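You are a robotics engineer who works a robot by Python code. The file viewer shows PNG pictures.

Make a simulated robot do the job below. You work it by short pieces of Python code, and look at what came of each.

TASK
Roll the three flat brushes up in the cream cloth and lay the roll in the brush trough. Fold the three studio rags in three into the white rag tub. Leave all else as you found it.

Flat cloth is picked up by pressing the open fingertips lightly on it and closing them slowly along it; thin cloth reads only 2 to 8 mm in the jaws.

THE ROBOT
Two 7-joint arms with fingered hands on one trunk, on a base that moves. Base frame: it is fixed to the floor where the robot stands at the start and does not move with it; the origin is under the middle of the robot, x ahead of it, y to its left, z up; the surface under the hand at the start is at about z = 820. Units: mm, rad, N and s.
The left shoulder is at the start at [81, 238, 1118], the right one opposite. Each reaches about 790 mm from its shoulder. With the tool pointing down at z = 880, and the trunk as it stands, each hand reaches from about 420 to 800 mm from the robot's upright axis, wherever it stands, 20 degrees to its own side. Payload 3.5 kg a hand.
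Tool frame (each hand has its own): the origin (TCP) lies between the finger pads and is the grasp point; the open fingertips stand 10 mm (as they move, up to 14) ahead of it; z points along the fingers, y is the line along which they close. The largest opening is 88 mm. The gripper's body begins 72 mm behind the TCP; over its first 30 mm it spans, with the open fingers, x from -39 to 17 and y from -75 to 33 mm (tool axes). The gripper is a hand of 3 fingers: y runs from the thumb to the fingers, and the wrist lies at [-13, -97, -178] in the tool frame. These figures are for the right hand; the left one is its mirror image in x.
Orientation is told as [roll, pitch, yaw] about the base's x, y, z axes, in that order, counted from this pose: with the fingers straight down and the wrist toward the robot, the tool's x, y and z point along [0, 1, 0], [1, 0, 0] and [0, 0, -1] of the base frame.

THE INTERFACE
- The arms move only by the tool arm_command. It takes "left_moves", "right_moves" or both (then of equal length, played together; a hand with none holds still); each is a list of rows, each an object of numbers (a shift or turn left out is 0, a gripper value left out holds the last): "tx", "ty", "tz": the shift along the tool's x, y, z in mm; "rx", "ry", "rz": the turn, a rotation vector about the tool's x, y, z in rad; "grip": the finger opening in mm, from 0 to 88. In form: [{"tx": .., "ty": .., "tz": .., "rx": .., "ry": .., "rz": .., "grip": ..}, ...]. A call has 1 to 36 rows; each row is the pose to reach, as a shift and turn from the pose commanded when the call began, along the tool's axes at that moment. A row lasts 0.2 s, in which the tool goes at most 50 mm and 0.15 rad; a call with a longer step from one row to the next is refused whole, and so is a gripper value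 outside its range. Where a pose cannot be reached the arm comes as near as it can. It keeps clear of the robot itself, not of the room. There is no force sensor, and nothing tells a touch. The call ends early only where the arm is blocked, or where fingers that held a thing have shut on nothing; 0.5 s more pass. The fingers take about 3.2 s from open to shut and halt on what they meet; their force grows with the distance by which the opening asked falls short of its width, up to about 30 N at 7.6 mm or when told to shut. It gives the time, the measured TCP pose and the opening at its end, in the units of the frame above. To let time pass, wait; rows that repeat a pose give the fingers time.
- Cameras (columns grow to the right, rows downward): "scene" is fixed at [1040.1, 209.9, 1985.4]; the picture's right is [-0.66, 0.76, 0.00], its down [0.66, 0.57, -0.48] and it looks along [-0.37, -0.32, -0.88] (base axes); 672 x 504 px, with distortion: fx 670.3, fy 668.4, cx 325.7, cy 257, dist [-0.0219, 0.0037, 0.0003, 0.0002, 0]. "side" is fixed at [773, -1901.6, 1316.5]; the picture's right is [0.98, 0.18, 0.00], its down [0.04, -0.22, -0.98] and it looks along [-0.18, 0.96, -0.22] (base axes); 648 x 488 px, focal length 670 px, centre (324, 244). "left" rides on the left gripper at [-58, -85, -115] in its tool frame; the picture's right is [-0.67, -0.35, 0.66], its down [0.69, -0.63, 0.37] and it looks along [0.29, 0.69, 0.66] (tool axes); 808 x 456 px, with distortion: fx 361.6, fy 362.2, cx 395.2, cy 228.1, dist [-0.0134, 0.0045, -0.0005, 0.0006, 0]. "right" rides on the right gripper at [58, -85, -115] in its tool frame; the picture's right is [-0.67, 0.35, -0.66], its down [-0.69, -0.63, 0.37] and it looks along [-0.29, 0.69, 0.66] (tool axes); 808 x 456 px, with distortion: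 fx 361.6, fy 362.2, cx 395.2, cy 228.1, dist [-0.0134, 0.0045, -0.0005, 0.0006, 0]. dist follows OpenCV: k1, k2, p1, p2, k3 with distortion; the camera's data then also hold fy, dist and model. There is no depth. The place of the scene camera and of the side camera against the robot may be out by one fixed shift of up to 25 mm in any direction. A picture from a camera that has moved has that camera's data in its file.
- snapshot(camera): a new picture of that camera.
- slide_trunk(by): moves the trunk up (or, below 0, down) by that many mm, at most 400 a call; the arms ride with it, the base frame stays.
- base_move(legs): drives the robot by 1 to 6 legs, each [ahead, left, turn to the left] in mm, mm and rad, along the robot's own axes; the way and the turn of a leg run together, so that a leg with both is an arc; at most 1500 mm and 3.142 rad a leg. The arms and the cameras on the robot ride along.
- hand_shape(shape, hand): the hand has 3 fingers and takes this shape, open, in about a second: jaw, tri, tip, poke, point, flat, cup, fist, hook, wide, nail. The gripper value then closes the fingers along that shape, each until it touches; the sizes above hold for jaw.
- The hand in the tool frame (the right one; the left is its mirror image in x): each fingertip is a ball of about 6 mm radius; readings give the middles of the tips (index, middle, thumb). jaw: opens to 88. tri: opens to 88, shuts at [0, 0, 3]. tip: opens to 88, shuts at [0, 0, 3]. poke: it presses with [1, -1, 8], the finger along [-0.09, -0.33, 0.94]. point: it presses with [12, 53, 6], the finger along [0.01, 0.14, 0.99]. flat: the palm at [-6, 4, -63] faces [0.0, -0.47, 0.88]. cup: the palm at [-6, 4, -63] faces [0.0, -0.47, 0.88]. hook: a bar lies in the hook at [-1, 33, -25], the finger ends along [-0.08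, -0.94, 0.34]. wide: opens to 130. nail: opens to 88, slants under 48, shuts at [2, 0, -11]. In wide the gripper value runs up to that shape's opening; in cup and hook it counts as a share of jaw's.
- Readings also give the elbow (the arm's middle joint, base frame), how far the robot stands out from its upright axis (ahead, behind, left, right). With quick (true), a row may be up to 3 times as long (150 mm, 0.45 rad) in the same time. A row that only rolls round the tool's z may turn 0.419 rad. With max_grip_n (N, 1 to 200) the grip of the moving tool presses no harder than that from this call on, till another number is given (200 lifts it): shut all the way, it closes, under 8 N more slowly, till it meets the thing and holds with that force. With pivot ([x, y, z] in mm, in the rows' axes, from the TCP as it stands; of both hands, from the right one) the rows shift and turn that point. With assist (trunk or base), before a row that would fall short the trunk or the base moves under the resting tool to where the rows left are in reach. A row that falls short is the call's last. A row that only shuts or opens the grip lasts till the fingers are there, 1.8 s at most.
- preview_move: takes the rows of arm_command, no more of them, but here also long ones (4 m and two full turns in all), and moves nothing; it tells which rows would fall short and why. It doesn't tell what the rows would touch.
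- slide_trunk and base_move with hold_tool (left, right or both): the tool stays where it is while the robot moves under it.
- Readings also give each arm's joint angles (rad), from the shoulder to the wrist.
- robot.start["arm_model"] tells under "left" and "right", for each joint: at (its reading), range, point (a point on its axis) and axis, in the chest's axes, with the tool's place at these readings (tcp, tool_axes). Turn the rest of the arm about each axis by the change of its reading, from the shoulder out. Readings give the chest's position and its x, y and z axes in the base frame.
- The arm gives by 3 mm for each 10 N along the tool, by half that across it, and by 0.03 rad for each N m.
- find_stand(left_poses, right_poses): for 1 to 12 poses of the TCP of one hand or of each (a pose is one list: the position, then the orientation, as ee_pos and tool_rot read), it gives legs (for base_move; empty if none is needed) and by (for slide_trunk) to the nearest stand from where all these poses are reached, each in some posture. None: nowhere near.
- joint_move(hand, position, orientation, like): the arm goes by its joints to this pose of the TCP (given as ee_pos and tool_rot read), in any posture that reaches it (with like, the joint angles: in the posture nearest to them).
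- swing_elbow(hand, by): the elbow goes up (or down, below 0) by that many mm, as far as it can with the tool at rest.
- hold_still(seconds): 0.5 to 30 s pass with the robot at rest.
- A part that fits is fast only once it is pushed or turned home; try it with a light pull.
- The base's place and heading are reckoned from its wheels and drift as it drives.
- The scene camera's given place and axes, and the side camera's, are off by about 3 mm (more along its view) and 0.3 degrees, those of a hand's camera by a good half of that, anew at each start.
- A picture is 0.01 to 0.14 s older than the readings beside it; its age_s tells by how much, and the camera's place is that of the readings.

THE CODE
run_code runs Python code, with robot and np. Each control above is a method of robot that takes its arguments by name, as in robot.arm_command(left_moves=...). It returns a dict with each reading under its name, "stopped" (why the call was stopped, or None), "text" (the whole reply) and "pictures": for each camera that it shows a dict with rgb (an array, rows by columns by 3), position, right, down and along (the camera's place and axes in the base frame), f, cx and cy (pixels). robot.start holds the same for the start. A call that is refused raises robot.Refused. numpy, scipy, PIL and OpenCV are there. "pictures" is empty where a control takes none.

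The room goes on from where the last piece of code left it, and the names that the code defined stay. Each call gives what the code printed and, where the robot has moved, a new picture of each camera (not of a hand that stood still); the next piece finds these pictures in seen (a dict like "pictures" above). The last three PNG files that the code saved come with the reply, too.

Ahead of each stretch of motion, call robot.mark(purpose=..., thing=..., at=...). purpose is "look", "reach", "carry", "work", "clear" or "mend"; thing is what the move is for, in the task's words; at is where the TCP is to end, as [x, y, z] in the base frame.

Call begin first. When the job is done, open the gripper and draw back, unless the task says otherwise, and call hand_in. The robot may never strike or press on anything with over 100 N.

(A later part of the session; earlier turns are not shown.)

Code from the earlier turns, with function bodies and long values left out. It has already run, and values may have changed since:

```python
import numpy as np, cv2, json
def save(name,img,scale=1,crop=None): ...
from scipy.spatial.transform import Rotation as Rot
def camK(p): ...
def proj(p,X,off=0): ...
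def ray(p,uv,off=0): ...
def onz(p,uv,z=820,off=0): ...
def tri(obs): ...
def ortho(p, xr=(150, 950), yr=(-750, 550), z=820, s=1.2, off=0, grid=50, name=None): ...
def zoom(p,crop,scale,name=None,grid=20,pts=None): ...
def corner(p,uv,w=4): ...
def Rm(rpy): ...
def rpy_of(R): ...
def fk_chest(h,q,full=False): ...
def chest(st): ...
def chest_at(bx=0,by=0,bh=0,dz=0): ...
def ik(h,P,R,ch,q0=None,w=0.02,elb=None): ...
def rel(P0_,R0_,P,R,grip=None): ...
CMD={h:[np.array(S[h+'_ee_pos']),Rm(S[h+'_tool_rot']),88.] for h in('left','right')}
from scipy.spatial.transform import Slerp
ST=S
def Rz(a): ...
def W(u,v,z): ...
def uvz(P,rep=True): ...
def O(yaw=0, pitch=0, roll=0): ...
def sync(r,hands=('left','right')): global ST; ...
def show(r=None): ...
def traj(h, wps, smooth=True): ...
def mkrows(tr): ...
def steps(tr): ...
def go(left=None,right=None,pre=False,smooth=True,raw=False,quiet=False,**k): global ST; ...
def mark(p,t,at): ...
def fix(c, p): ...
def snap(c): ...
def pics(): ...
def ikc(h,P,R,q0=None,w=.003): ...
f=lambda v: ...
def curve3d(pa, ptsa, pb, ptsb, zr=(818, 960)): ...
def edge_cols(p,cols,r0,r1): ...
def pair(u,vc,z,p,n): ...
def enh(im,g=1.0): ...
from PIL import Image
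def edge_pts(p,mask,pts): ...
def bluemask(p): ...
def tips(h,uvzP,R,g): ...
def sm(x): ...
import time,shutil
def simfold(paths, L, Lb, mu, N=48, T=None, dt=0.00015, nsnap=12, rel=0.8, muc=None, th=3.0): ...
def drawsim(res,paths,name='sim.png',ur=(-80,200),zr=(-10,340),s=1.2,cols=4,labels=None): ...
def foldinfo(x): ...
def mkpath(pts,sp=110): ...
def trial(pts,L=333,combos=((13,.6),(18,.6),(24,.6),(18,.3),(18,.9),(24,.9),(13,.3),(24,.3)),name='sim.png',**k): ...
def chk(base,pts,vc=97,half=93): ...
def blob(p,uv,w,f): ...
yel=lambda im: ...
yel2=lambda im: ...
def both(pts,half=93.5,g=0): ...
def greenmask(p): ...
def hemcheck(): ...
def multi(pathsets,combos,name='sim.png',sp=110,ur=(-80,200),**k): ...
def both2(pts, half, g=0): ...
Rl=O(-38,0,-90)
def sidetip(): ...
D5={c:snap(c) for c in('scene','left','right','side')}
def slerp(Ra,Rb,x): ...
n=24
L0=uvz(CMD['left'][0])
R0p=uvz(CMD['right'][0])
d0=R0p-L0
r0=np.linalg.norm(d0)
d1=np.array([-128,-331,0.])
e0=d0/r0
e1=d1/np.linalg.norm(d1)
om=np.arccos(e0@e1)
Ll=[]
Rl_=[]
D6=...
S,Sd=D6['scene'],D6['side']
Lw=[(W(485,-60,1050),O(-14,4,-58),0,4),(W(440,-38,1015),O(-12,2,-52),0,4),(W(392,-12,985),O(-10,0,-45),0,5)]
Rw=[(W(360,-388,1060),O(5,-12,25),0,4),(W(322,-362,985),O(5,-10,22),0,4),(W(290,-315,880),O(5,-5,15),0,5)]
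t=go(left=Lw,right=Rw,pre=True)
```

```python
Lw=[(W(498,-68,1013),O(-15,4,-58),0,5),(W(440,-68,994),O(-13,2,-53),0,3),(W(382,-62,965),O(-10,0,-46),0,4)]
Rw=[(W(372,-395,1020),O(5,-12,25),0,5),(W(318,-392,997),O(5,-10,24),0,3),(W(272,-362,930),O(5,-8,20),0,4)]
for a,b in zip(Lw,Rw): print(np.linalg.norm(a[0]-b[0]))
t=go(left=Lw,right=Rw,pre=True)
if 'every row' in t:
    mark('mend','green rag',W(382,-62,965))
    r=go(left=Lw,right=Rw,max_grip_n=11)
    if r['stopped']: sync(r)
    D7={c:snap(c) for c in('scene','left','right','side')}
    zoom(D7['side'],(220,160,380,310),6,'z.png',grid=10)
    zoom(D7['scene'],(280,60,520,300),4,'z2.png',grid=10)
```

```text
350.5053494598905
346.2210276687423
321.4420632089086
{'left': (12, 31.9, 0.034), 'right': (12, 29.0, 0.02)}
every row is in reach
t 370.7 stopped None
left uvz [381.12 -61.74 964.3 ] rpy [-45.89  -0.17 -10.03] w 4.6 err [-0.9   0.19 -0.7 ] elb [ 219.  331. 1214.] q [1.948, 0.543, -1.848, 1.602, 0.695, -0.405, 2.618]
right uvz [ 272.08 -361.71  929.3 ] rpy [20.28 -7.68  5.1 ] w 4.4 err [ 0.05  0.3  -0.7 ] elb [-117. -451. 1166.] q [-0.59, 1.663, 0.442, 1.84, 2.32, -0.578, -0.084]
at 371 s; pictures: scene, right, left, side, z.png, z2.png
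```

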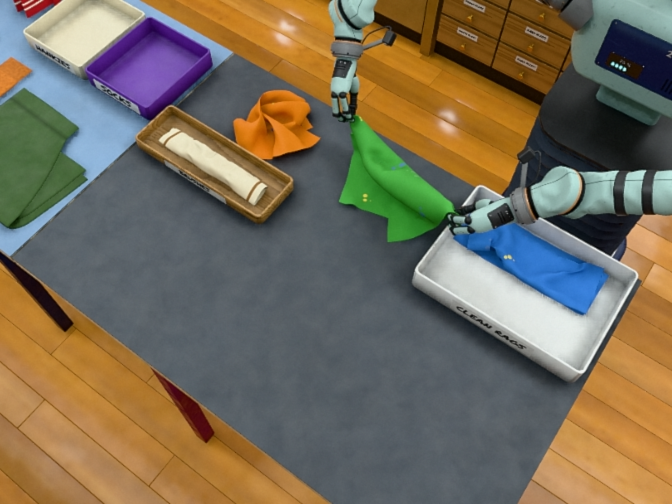

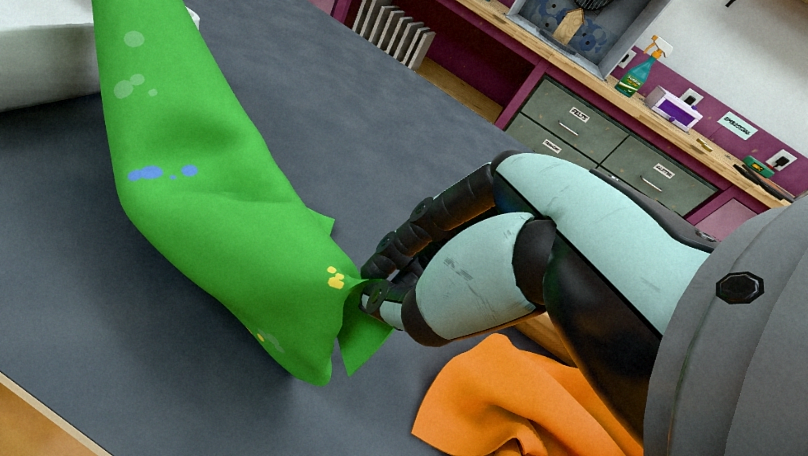

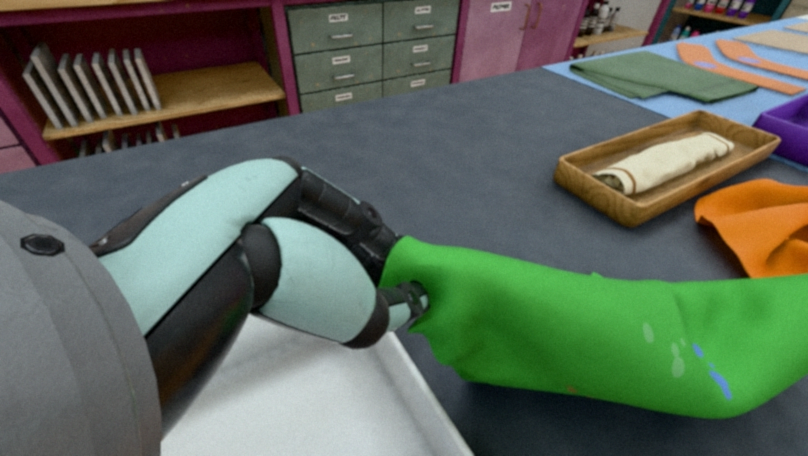

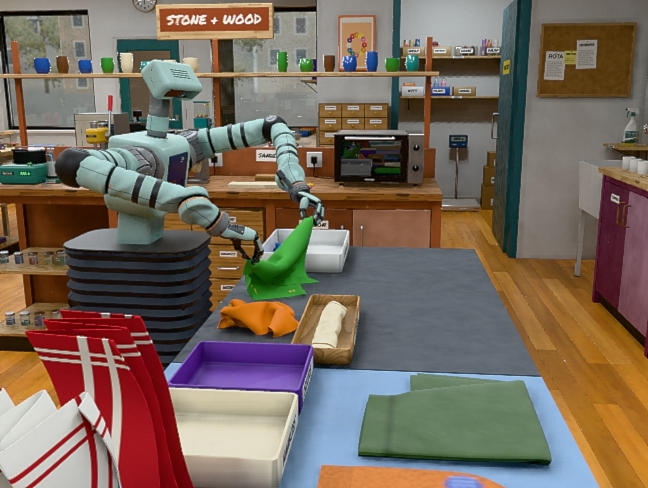

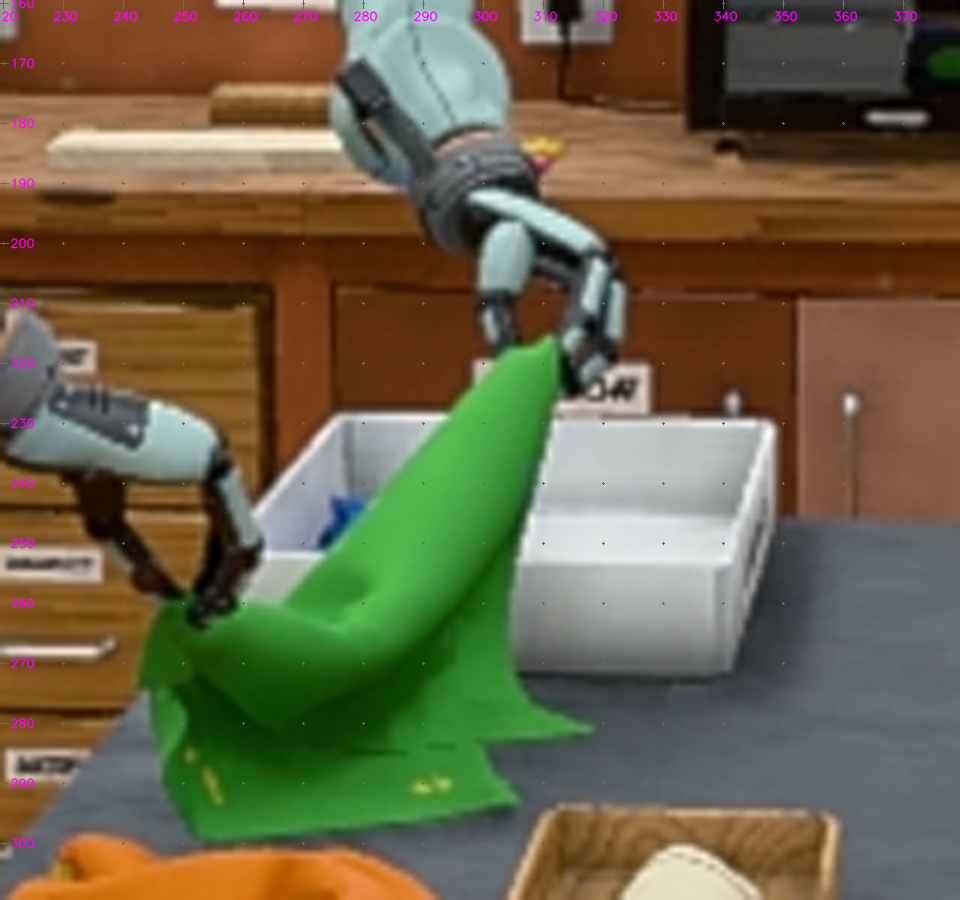

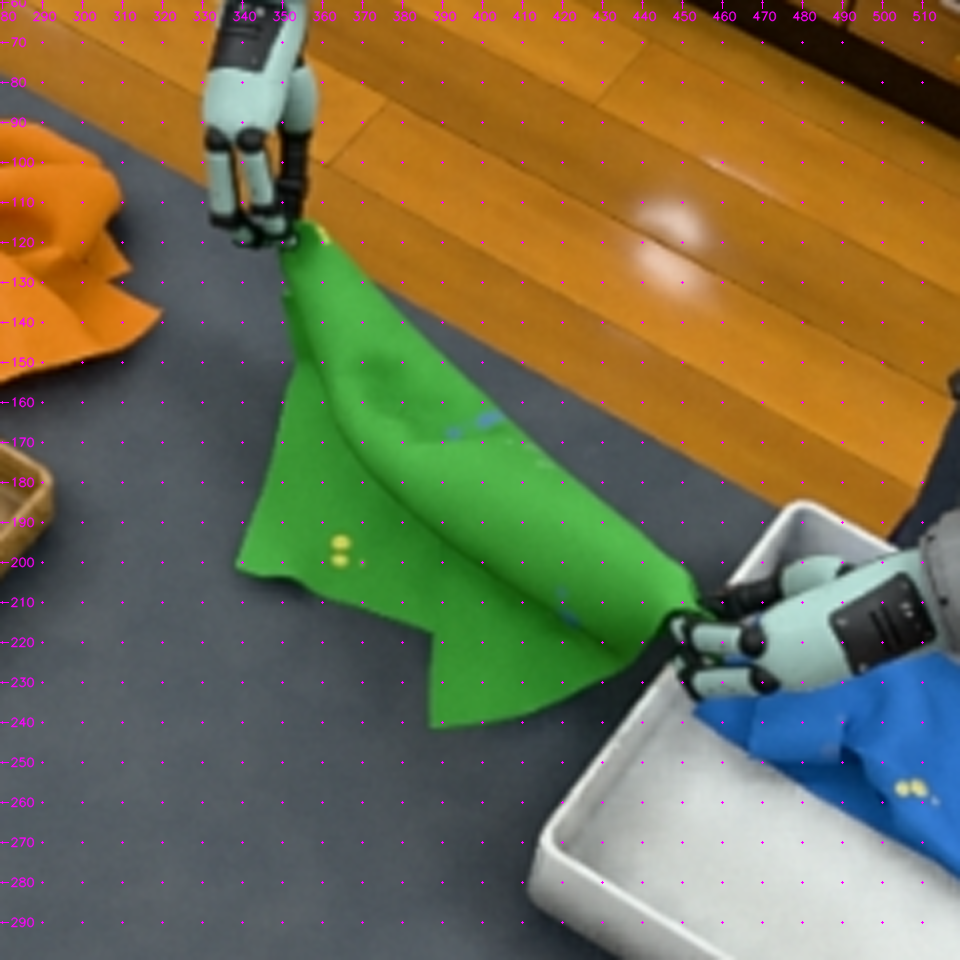

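```python
S,Sd=D7['scene'],D7['side']
print('BR',tri([(S,(386.5,241.5)),(Sd,(318.5,281.3))]),onz(S,[(386.5,241.5),(387.3,218),(338,201)],822))
hp=[(392,241.3),(400,240),(410,238),(420,233.5),(430,228),(437,224.5),(442,218),(446,212.5)]
print(curve3d(S,hp,Sd,[(318.5,281.3),(313,279),(308,276.5),(305.5,272),(304.5,262),(306,250),(309,238),(312,226),(312.5,217)],(815,990)))
for P,o in (((400,-200,900),(35,8,26)),((400,-165,838),(35,10,28)),((420,-170,838),(25,10,28))):
    print(ikc('right',W(*P),O(*o),q0=[1.45,.5,-1.3,1.3,1.3,-1.1,1.2]),ikc('right',W(*P),O(*o)))
```

```text
BR (array([ 424.79, -167.95,  820.95]), [0.6954424957363536, 0.6954424957364298]) [[ 426.13 -167.62  822.  ]
 [ 378.25 -197.51  822.  ]
 [ 404.08 -304.37  822.  ]]
[[ 418.36 -159.26  820.5     0.07]
 [ 406.76 -147.58  821.5     0.05]
 [ 392.21 -133.16  824.      0.08]
 [ 381.02 -118.72  841.      0.07]
 [ 379.35 -101.82  876.5     0.05]
 [ 384.85  -88.09  910.      0.03]
 [ 396.18  -78.35  957.      0.06]
 [ 397.3   -73.6   981.5     0.06]]
(array([ 1.11,  1.15, -0.91,  1.27,  2.36, -1.35,  0.12]), 0.0, array([ 110., -377., 1087.])) (array([ 0.93,  0.99, -0.49,  1.26,  2.16, -1.62,  0.29]), 0.0, array([ 108., -361., 1034.]))
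(array([ 1.11,  1.04, -1.05,  1.21,  2.34, -1.21,  0.07]), 0.0, array([ 127., -356., 1065.])) (array([ 0.9 ,  0.87, -0.55,  1.2 ,  2.06, -1.52,  0.25]), 0.0, array([ 116., -337., 1005.]))
(array([ 1.08,  1.03, -0.99,  1.2 ,  2.21, -1.13,  0.22]), 0.0, array([ 124., -356., 1058.])) (array([ 0.92,  0.9 , -0.61,  1.2 ,  2.  , -1.37,  0.34]), 0.0, array([ 116., -342., 1013.]))
at 371 s; pictures: none, as the robot has not moved
```

```python
Rh=O(40,8,28)
Rw=[(W(276,-352,885),O(5,-5,18),0,3),(W(277,-352,880),O(5,-5,18),26,4),(W(292,-350,925),O(10,-3,20),32,3),(W(380,-275,945),O(25,3,25),36,5),(W(428,-182,897),Rh,36,6)]
Lw=[(None,None,0,7),(W(386,-80,975),None,0,6),(W(390,-97,992),O(-10,0,-48),0,8)]
t=go(left=Lw,right=Rw,pre=True)
if 'every row' in t:
    mark('mend','green rag',W(428,-182,897))
    r=go(left=Lw,right=Rw,max_grip_n=11)
    if r['stopped']: sync(r)
    D8={c:snap(c) for c in('scene','left','right','side')}
    zoom(D8['side'],(220,160,380,310),6,'z.png',grid=10)
    zoom(D8['scene'],(280,80,520,320),4,'z2.png',grid=10)
```

```text
{'left': (21, 4.6, 0.004), 'right': (21, 28.6, 0.059)}
every row is in reach
t 376.6 stopped None
left uvz [389.43 -97.34 991.7 ] rpy [-47.61   0.   -10.03] w 4.6 err [-0.54 -0.38 -0.3 ] elb [ 215.  297. 1232.] q [2.035, 0.449, -1.874, 1.487, 0.812, -0.335, 2.587]
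right uvz [ 428.89 -182.46  896.7 ] rpy [28.19  7.91 39.82] w 35.2 err [ 0.93 -0.38 -0.3 ] elb [ 143. -336. 1058.] q [1.115, 0.942, -0.707, 1.044, 2.311, -1.602, 0.133]
at 377 s; pictures: scene, right, left, side, z.png, z2.png
```

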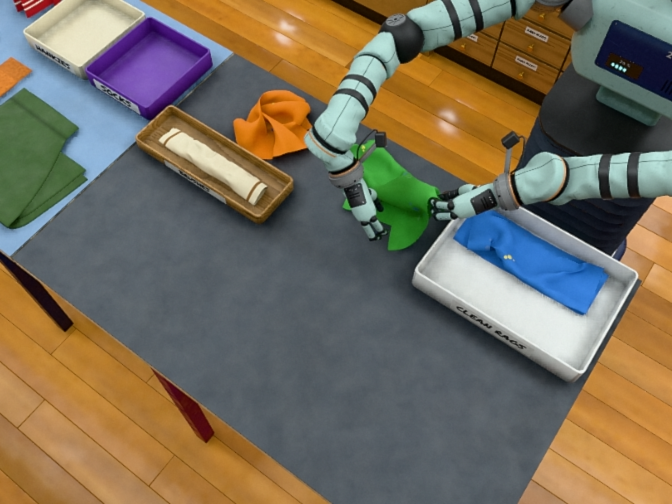

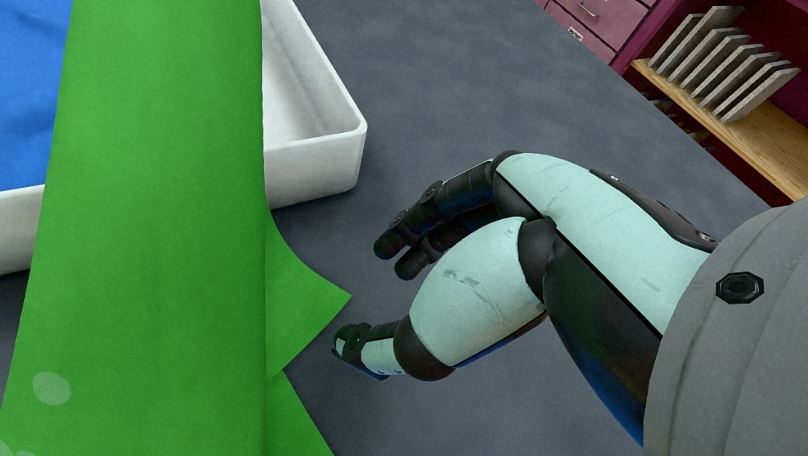

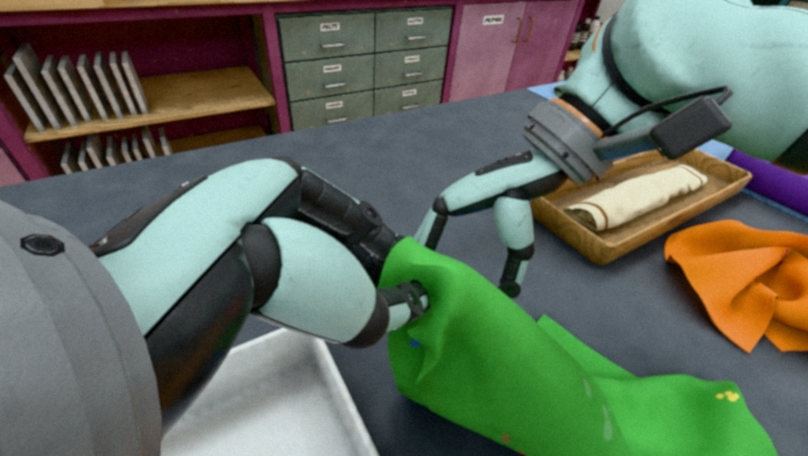

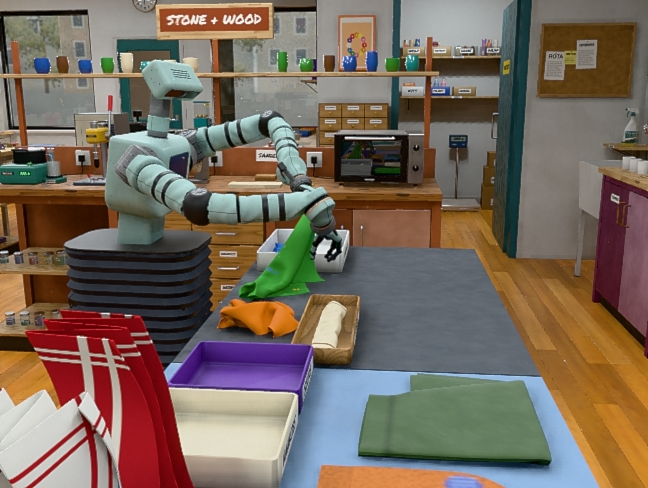

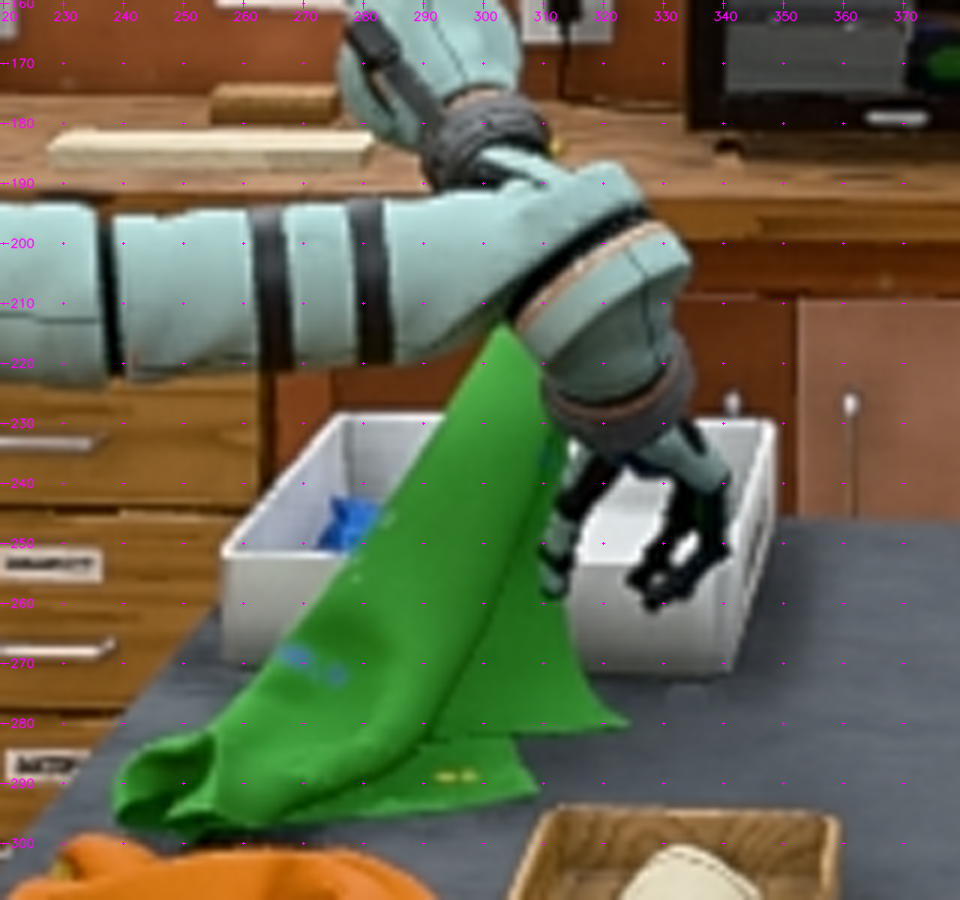

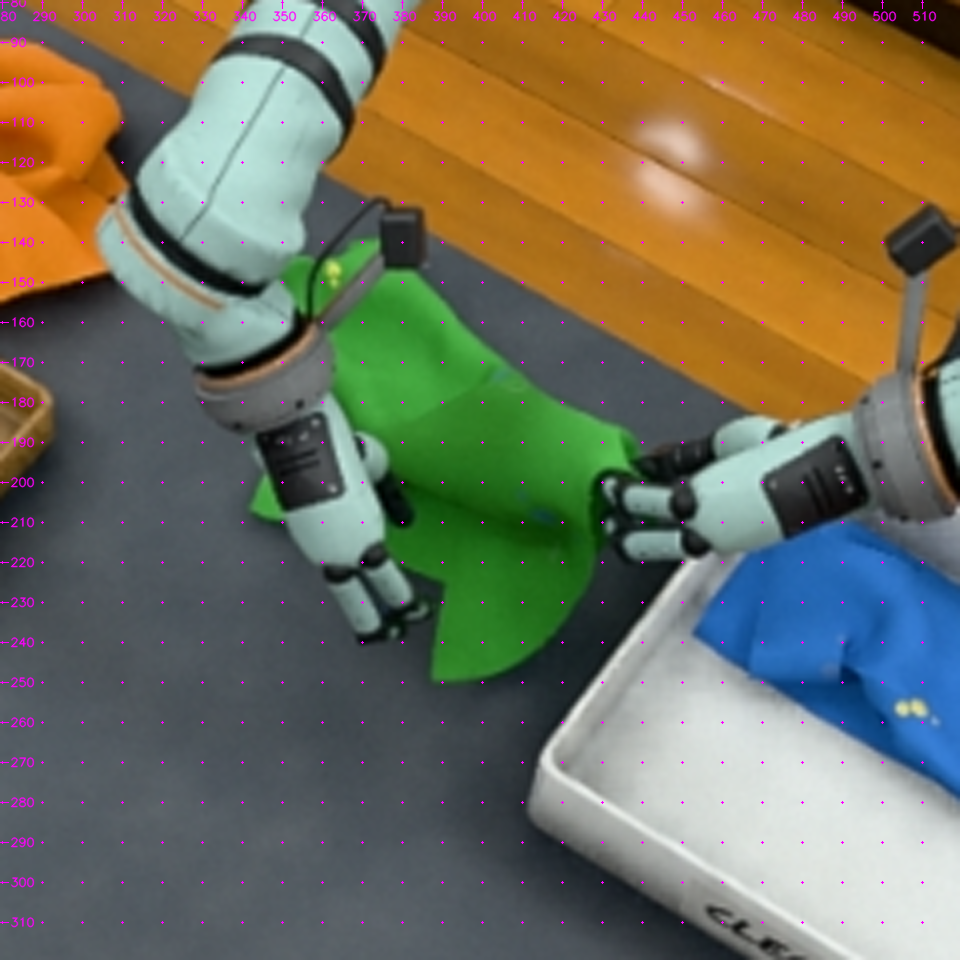

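```python
S,Sd,R_=D8['scene'],D8['side'],D8['right']
c=tri([(S,(387,249.8)),(R_,(351.5,296)),(Sd,(324.5,280.3))]);print(c)
mr=greenmask(R_)
pr=[(np.where(mr[y,200:345])[0].max()+200.5,y) for y in (288,280,270,260,250,240,230,220,212)]
ms=greenmask(S);poly=[(387,249.8)]+[(x,np.where(ms[220:256,x])[0].max()+220.5) for x in range(390,427,3)]
E=curve3d(R_,pr,S,poly,(815,930));print(np.c_[E,np.r_[0,np.cumsum(np.linalg.norm(np.diff(E[:,:3],axis=0),axis=1))]+np.linalg.norm(E[0,:3]-c[0])])
print(curve3d(R_,pr,Sd,[(324.5,280.3),(320,277.5),(317,274),(315,268),(313.5,262)],(815,930)))
pr2=[(np.where(mr[y,200:345])[0].max()+200.5,y) for y in (310,325,340,355,366)]
print(curve3d(R_,pr2,S,[(387,249.8),(388.5,238),(390,225)],(815,880)))
```

```text
(array([ 439.59, -154.37,  820.88]), [2.4710258980424142, 2.495131913383277, 0.1729815343402034])
[[ 434.54 -144.76  821.      0.02   10.85]
 [ 427.85 -137.15  823.      0.01   21.18]
 [ 420.53 -129.48  828.      0.01   32.9 ]
 [ 415.02 -123.03  833.5     0.07   43.02]
 [ 410.91 -118.89  841.5     0.08   52.92]
 [ 408.08 -115.32  849.      0.04   61.69]
 [ 405.79 -112.67  857.      0.04   70.43]
 [ 403.98 -111.    865.5     0.06   79.28]
 [ 403.16 -109.61  871.5     0.03   85.49]]
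[[ 434.8  -144.38  820.      0.03]
 [ 428.2  -136.52  821.5     0.01]
 [ 421.23 -127.84  824.5     0.02]
 [ 416.17 -119.69  827.      0.03]
 [ 412.12 -114.71  834.      0.01]
 [ 410.24 -106.95  835.      0.02]
 [ 410.45  -92.55  825.5     0.01]
 [ 411.16  -77.34  816.      0.01]
 [ 411.37  -69.32  815.      0.55]]
[[ 422.29 -166.71  847.5     0.02]
 [ 411.91 -172.31  850.      0.01]
 [ 403.   -176.14  847.5     0.37]
 [ 394.17 -177.17  836.      1.89]
 [ 387.71 -178.1   827.      2.88]]
at 377 s; pictures: none, as the robot has not moved
```

```python
Rh=O(38,11,30)
Rw=[(W(424,-150,862),Rh,36,4)];Lw=[(W(390,-103,1004),None,0,4)]
t=go(left=Lw,right=Rw,pre=True)
if 'every row' in t:
    mark('mend','green rag',W(412,-134,838))
    r=go(left=Lw,right=Rw,max_grip_n=11)
    D9={c:snap(c) for c in('scene','left','right','side')}
    zoom(D9['right'],(180,120,460,400),3,'z.png',grid=20)
    zoom(D9['scene'],(360,190,450,270),10,'z2.png',grid=10)
    zoom(D9['side'],(290,240,350,295),14,'z3.png',grid=10)
```

```text
{'left': (4, 3.4, 0.0), 'right': (4, 11.9, 0.019)}
every row is in reach
t 377.8 stopped None
left uvz [ 389.39 -102.75 1003.8 ] rpy [-47.61   0.   -10.09] w 4.6 err [-0.63  0.2  -0.2 ] elb [ 210.  290. 1244.] q [2.08, 0.436, -1.897, 1.475, 0.859, -0.314, 2.576]
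right uvz [ 424.06 -149.75  861.4 ] rpy [30.19 11.   38.27] w 35.2 err [ 0.03  0.25 -0.6 ] elb [ 147. -322. 1041.] q [1.093, 0.874, -0.749, 1.052, 2.241, -1.532, 0.192]
at 378 s; pictures: scene, right, left, side, z.png, z2.png, z3.png
```

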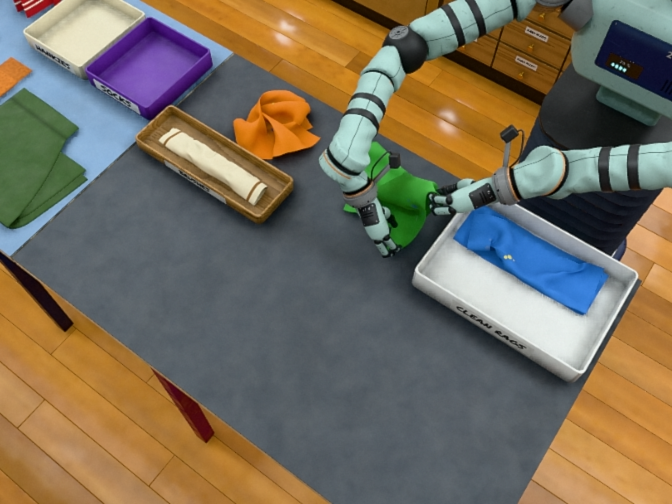

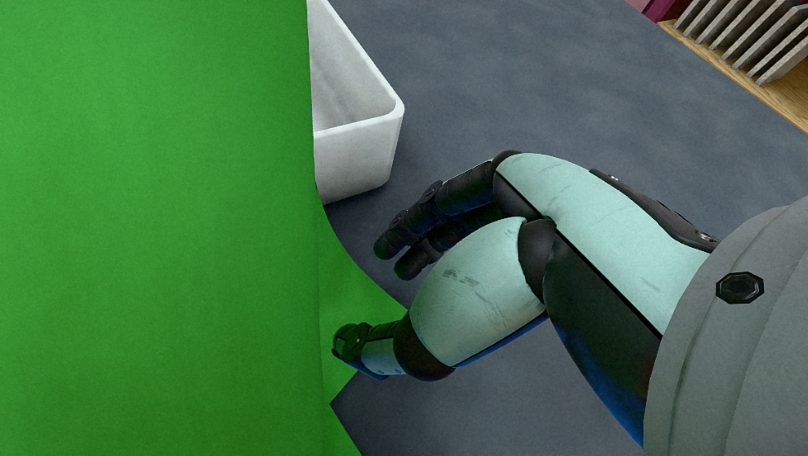

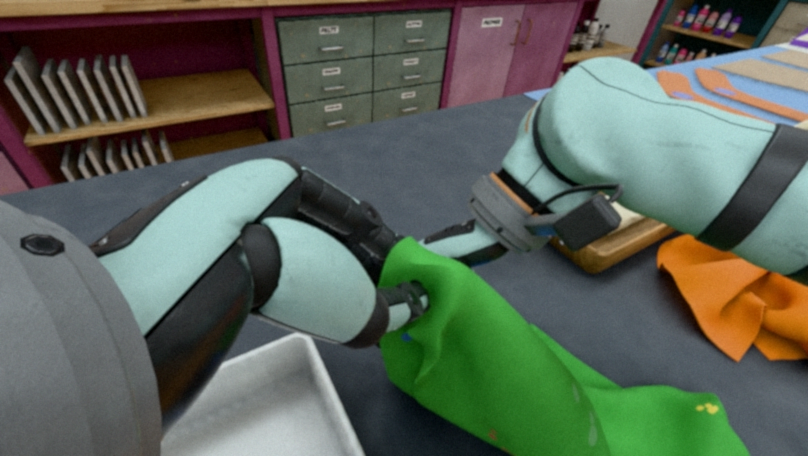

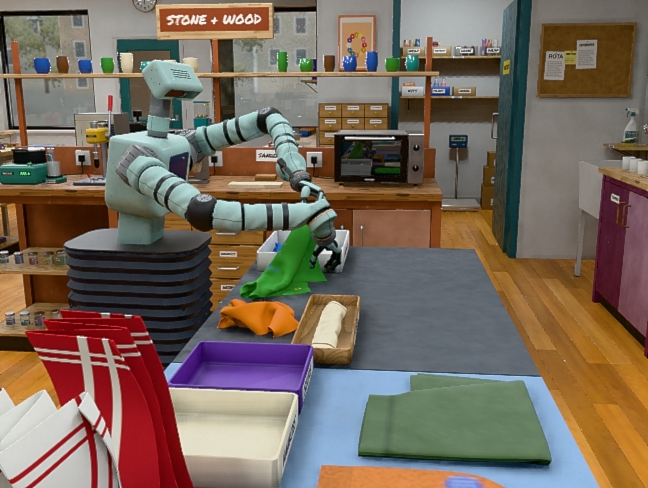

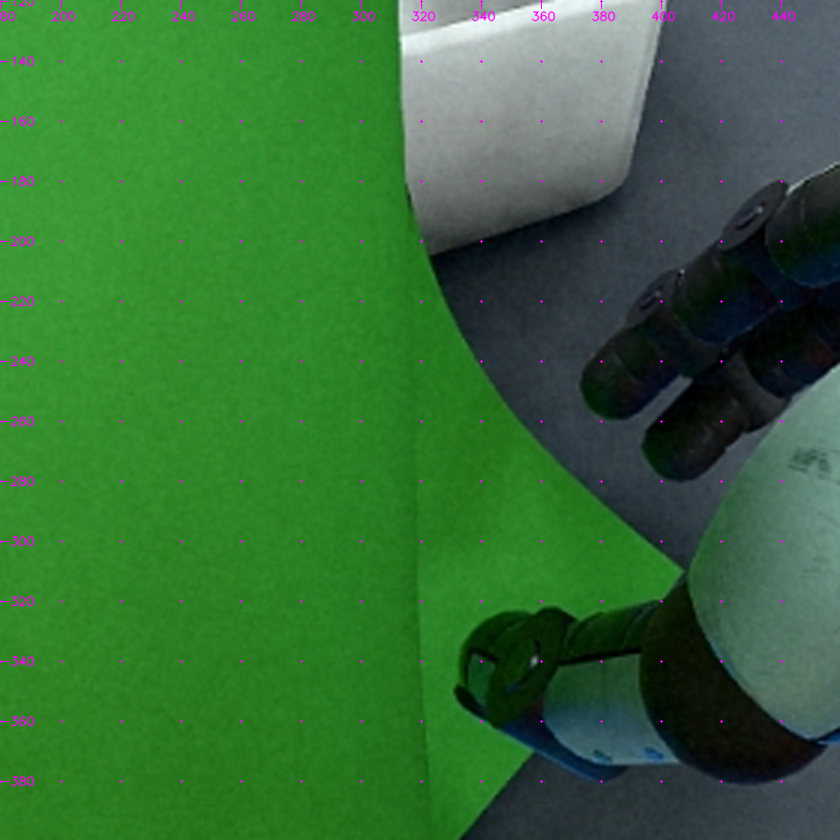

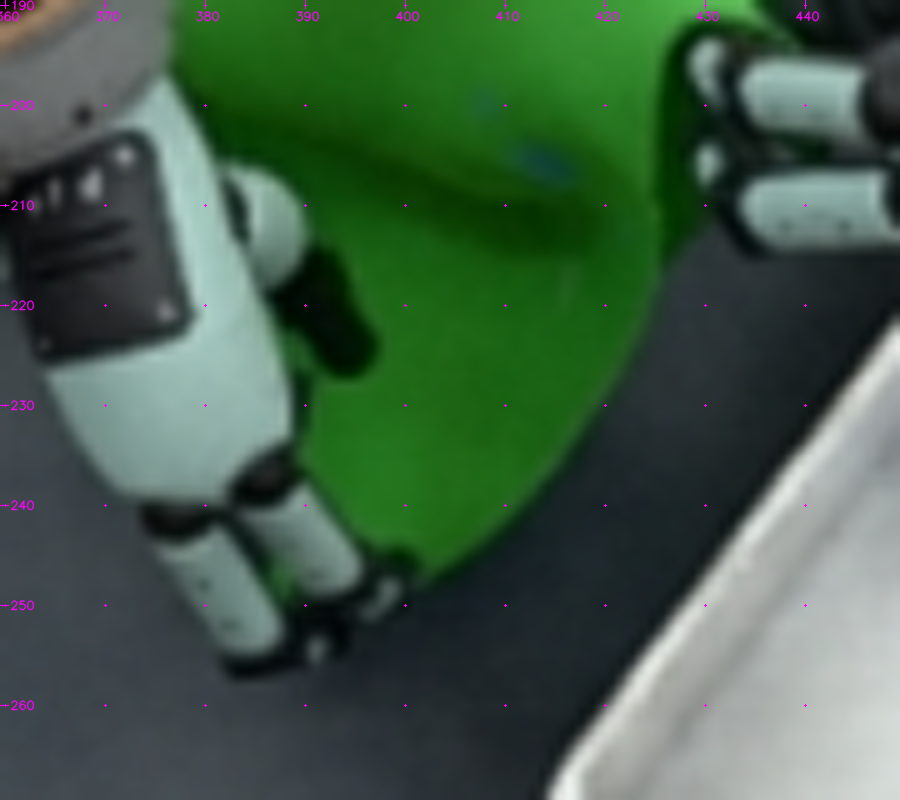

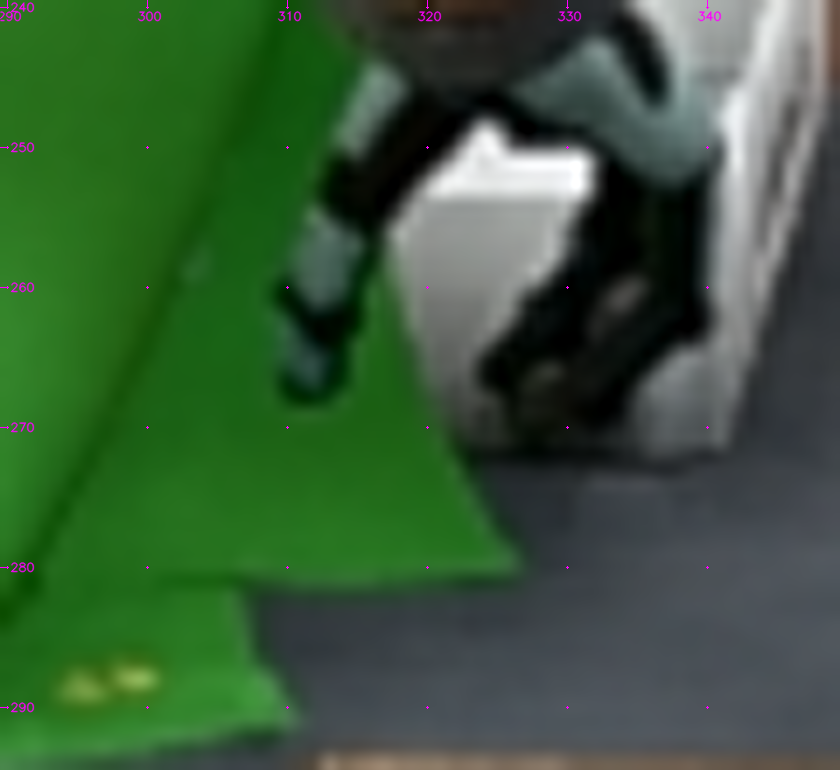

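```python
S,Sd,R_=D9['scene'],D9['side'],D9['right']
mr=greenmask(R_)
pr=[(np.where(mr[y,300:412])[0].max()+300.5,y) for y in (306,296,286,276,264,250,236,222,208)]
print(pr)
poly=[(396,250),(402,247.5),(407,244),(412,239),(416,234.5),(420,229),(423,223),(425.5,216)]
E1=curve3d(R_,pr,S,poly,(815,930));print(E1)
E2=curve3d(R_,pr,Sd,[(327,280.3),(324.5,276.5),(322,271.5),(319.5,265),(317,257)],(815,930));print(E2)
# corner: meeting of both edges in the hand picture
a=np.polyfit([p[0] for p in pr[:3]],[p[1] for p in pr[:3]],1);b=np.polyfit([333,357],[400,372],1);x=(b[1]-a[1])/(a[0]-b[0]);cc=(x,np.polyval(a,x));print(cc,tri([(R_,cc),(Sd,(327,280.3))]),onz(R_,[cc],821))
```

```text
[(np.float64(403.5), 306), (np.float64(391.5), 296), (np.float64(379.5), 286), (np.float64(368.5), 276), (np.float64(356.5), 264), (np.float64(345.5), 250), (np.float64(336.5), 236), (np.float64(329.5), 222), (np.float64(323.5), 208)]
[[ 441.88 -151.11  829.5     6.7 ]
 [ 438.64 -143.83  830.      2.72]
 [ 434.58 -137.26  833.      0.02]
 [ 430.3  -131.93  838.5     0.06]
 [ 425.34 -126.98  847.      0.08]
 [ 421.04 -122.63  857.      0.06]
 [ 417.81 -119.23  866.5     0.08]
 [ 415.55 -116.65  875.5     0.07]
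 [ 413.77 -114.64  884.      0.09]]
[[ 444.62 -149.22  821.5     0.01]
 [ 439.93 -142.72  826.      0.02]
 [ 421.86 -150.59  874.5     0.01]
 [ 424.05 -139.75  860.      0.08]
 [ 422.31 -131.54  858.      0.35]
 [ 421.43 -121.92  855.5     0.3 ]
 [ 421.97 -110.76  850.5     0.  ]
 [ 414.9  -118.11  878.      0.03]
 [ 415.74 -109.81  876.5     0.67]]
(np.float64(409.3749999999997), np.float64(310.8958333333334)) (array([ 446.44, -152.76,  820.48]), [0.08807985889858719, 0.08807985889842886]) [[ 446.35 -152.85  821.  ]]
at 378 s; pictures: none, as the robot has not moved
```

```python
Rh=O(40,11,30)
print(tips('right',(422.6,-132.9,840.3),Rh,36),tips('right',(413,-139.3,837.8),Rh,0))
Rw=[(W(422.6,-132.9,840.3),Rh,36,4),(W(413,-139.3,837.8),Rh,0,9),(None,None,0,2)]
t=go(right=Rw,pre=True,smooth=False)
if 'every row' in t:
    mark('mend','green rag',W(413,-139,838))
    r=go(right=Rw,max_grip_n=10,smooth=False)
    E0={c:snap(c) for c in('scene','left','right','side')}
    zoom(E0['right'],(260,180,500,420),4,'z.png',grid=20)
    zoom(E0['side'],(290,240,350,295),14,'z3.png',grid=10);print(ST['right_fingertips'])
```

```text
[[ 437.26 -112.99  835.53]
 [ 443.36 -122.72  827.38]
 [ 402.61 -147.39  842.  ]] [[ 414.13 -130.74  836.46]
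 [ 420.22 -140.48  828.32]
 [ 406.54 -142.43  836.06]]
{'right': (15, 6.9, 0.009)}
every row is in reach
t 381.3 stopped None
left uvz [ 389.38 -102.85 1003.7 ] rpy [-47.61   0.   -10.03] w 4.6 err [-0.63  0.1  -0.3 ] elb [ 210.  290. 1244.] q [2.08, 0.436, -1.897, 1.473, 0.859, -0.314, 2.576]
right uvz [ 413.35 -139.64  837.3 ] rpy [30.19 11.   39.99] w 0.0 err [ 0.37 -0.31 -0.5 ] elb [ 143. -319. 1027.] q [1.049, 0.852, -0.75, 1.079, 2.208, -1.497, 0.159]
[[6.1, 0.1, 2.7], [-9.0, 3.5, 5.3], [-0.4, -11.1, 3.8]]
at 382 s; pictures: scene, right, side, z.png, z3.png
```

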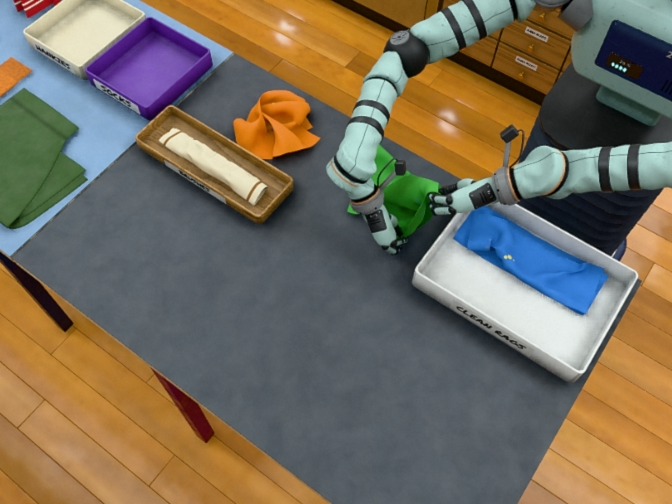

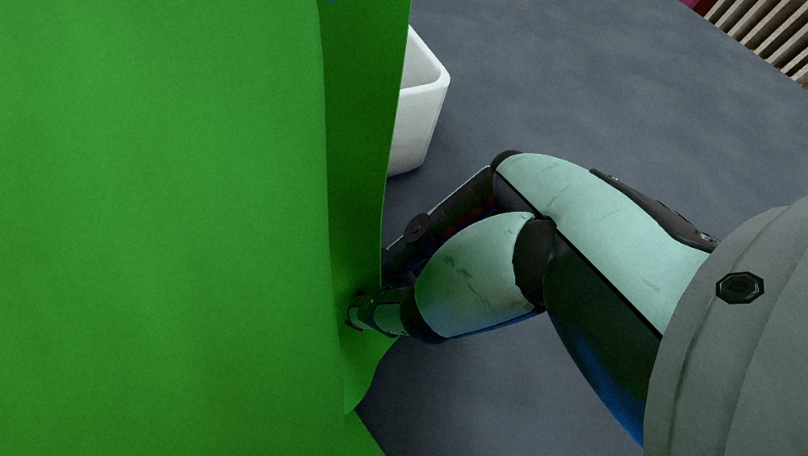

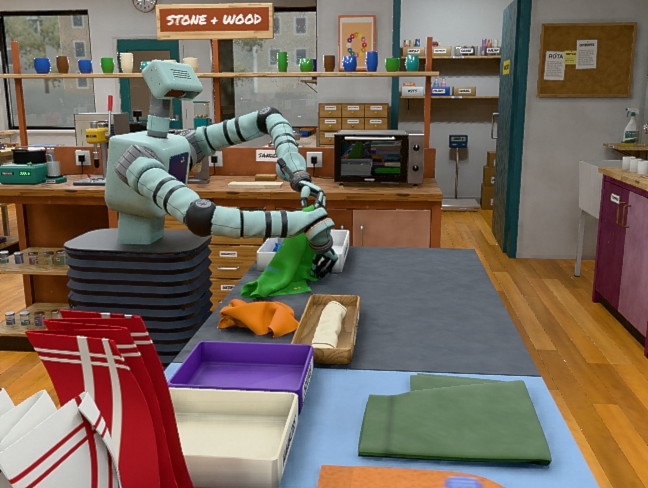

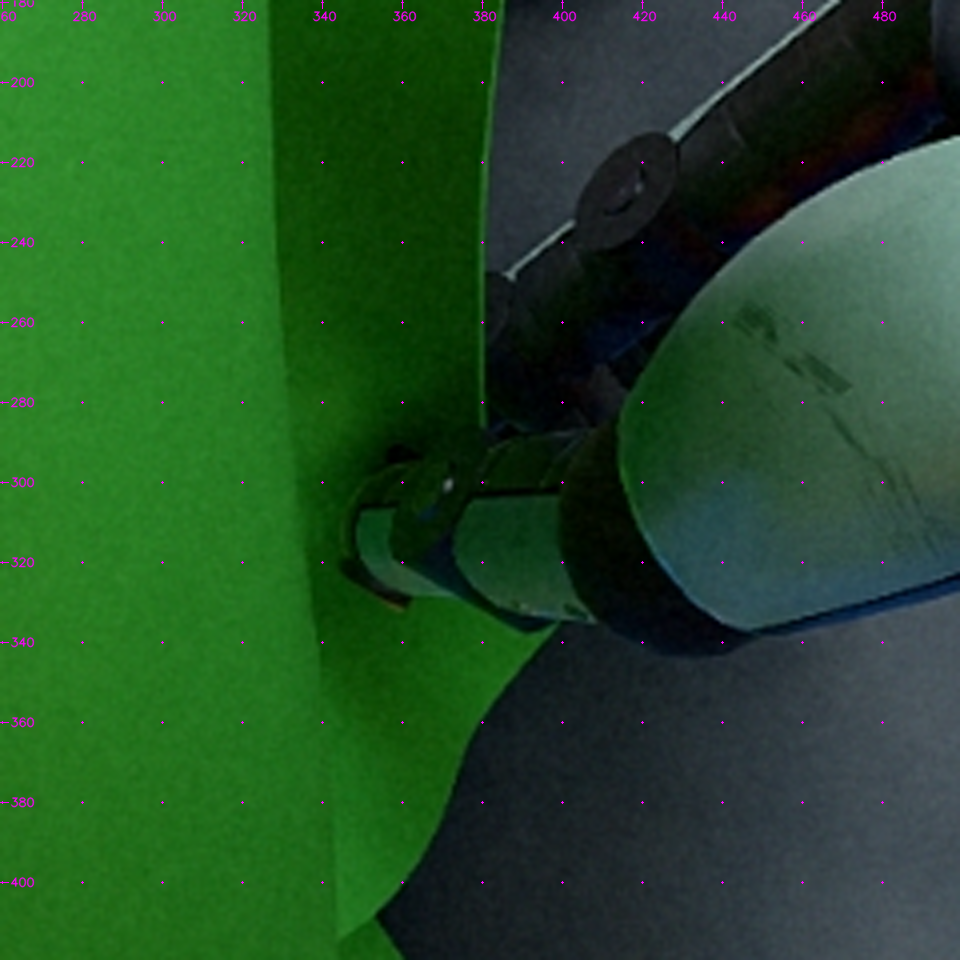

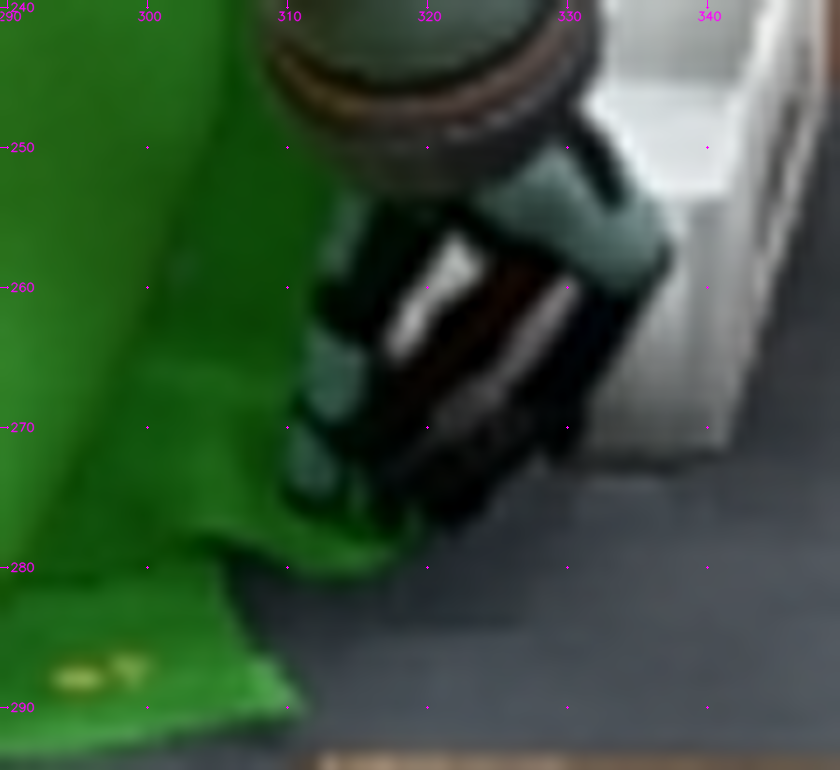

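```python
Rw=[(W(412,-146,856),O(36,9,28),0,3),(W(408,-215,900),O(22,2,18),0,4),(W(402,-285,975),O(8,-6,8),0,4),(W(400,-308,1055),O(0,-10,0),0,5)]
Lw=[(None,None,0,3),(W(392,-102,1008),O(-8,-2,-38),0,4),(W(396,-100,1028),O(-4,-6,-20),0,4),(W(400,-98,1060),O(0,-10,0),0,5)]
for a,b in zip(Lw[1:],Rw[1:]): print(np.linalg.norm(a[0]-b[0]))
t=go(left=Lw,right=Rw,pre=True)
if 'every row' in t:
    mark('mend','green rag',W(400,-308,1055))
    r=go(left=Lw,right=Rw,max_grip_n=11)
    if r['stopped']: sync(r)
    E1={c:snap(c) for c in('scene','left','right','side')}
    Image.fromarray(np.hstack([zoom(E1['left'],(330,180,570,420),2.5),zoom(E1['right'],(230,180,470,420),2.5)])).save('z.png')
    zoom(E1['scene'],(280,60,520,300),4,'z2.png',grid=10)
```

```text
157.12733689590743
192.53571097331528
210.05951537600006
{'left': (16, 7.1, 0.083), 'right': (16, 28.5, 0.084)}
every row is in reach
t 386.0 stopped None
left uvz [ 398.52  -99.09 1059.5 ] rpy [ 0.11 -9.97 -0.  ] w 4.6 err [-1.38 -1.2  -0.5 ] elb [ 181.  189. 1242.] q [2.155, 0.112, -1.524, 1.061, 1.672, -1.587, 1.979]
right uvz [ 399.48 -308.37 1054.7 ] rpy [ 0.17 -9.8  -0.17] w 0.0 err [-0.49 -0.41 -0.3 ] elb [  11. -433. 1170.] q [0.974, 1.607, -0.583, 1.84, 1.613, -1.194, 0.946]
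at 387 s; pictures: scene, right, left, side, z.png, z2.png
```

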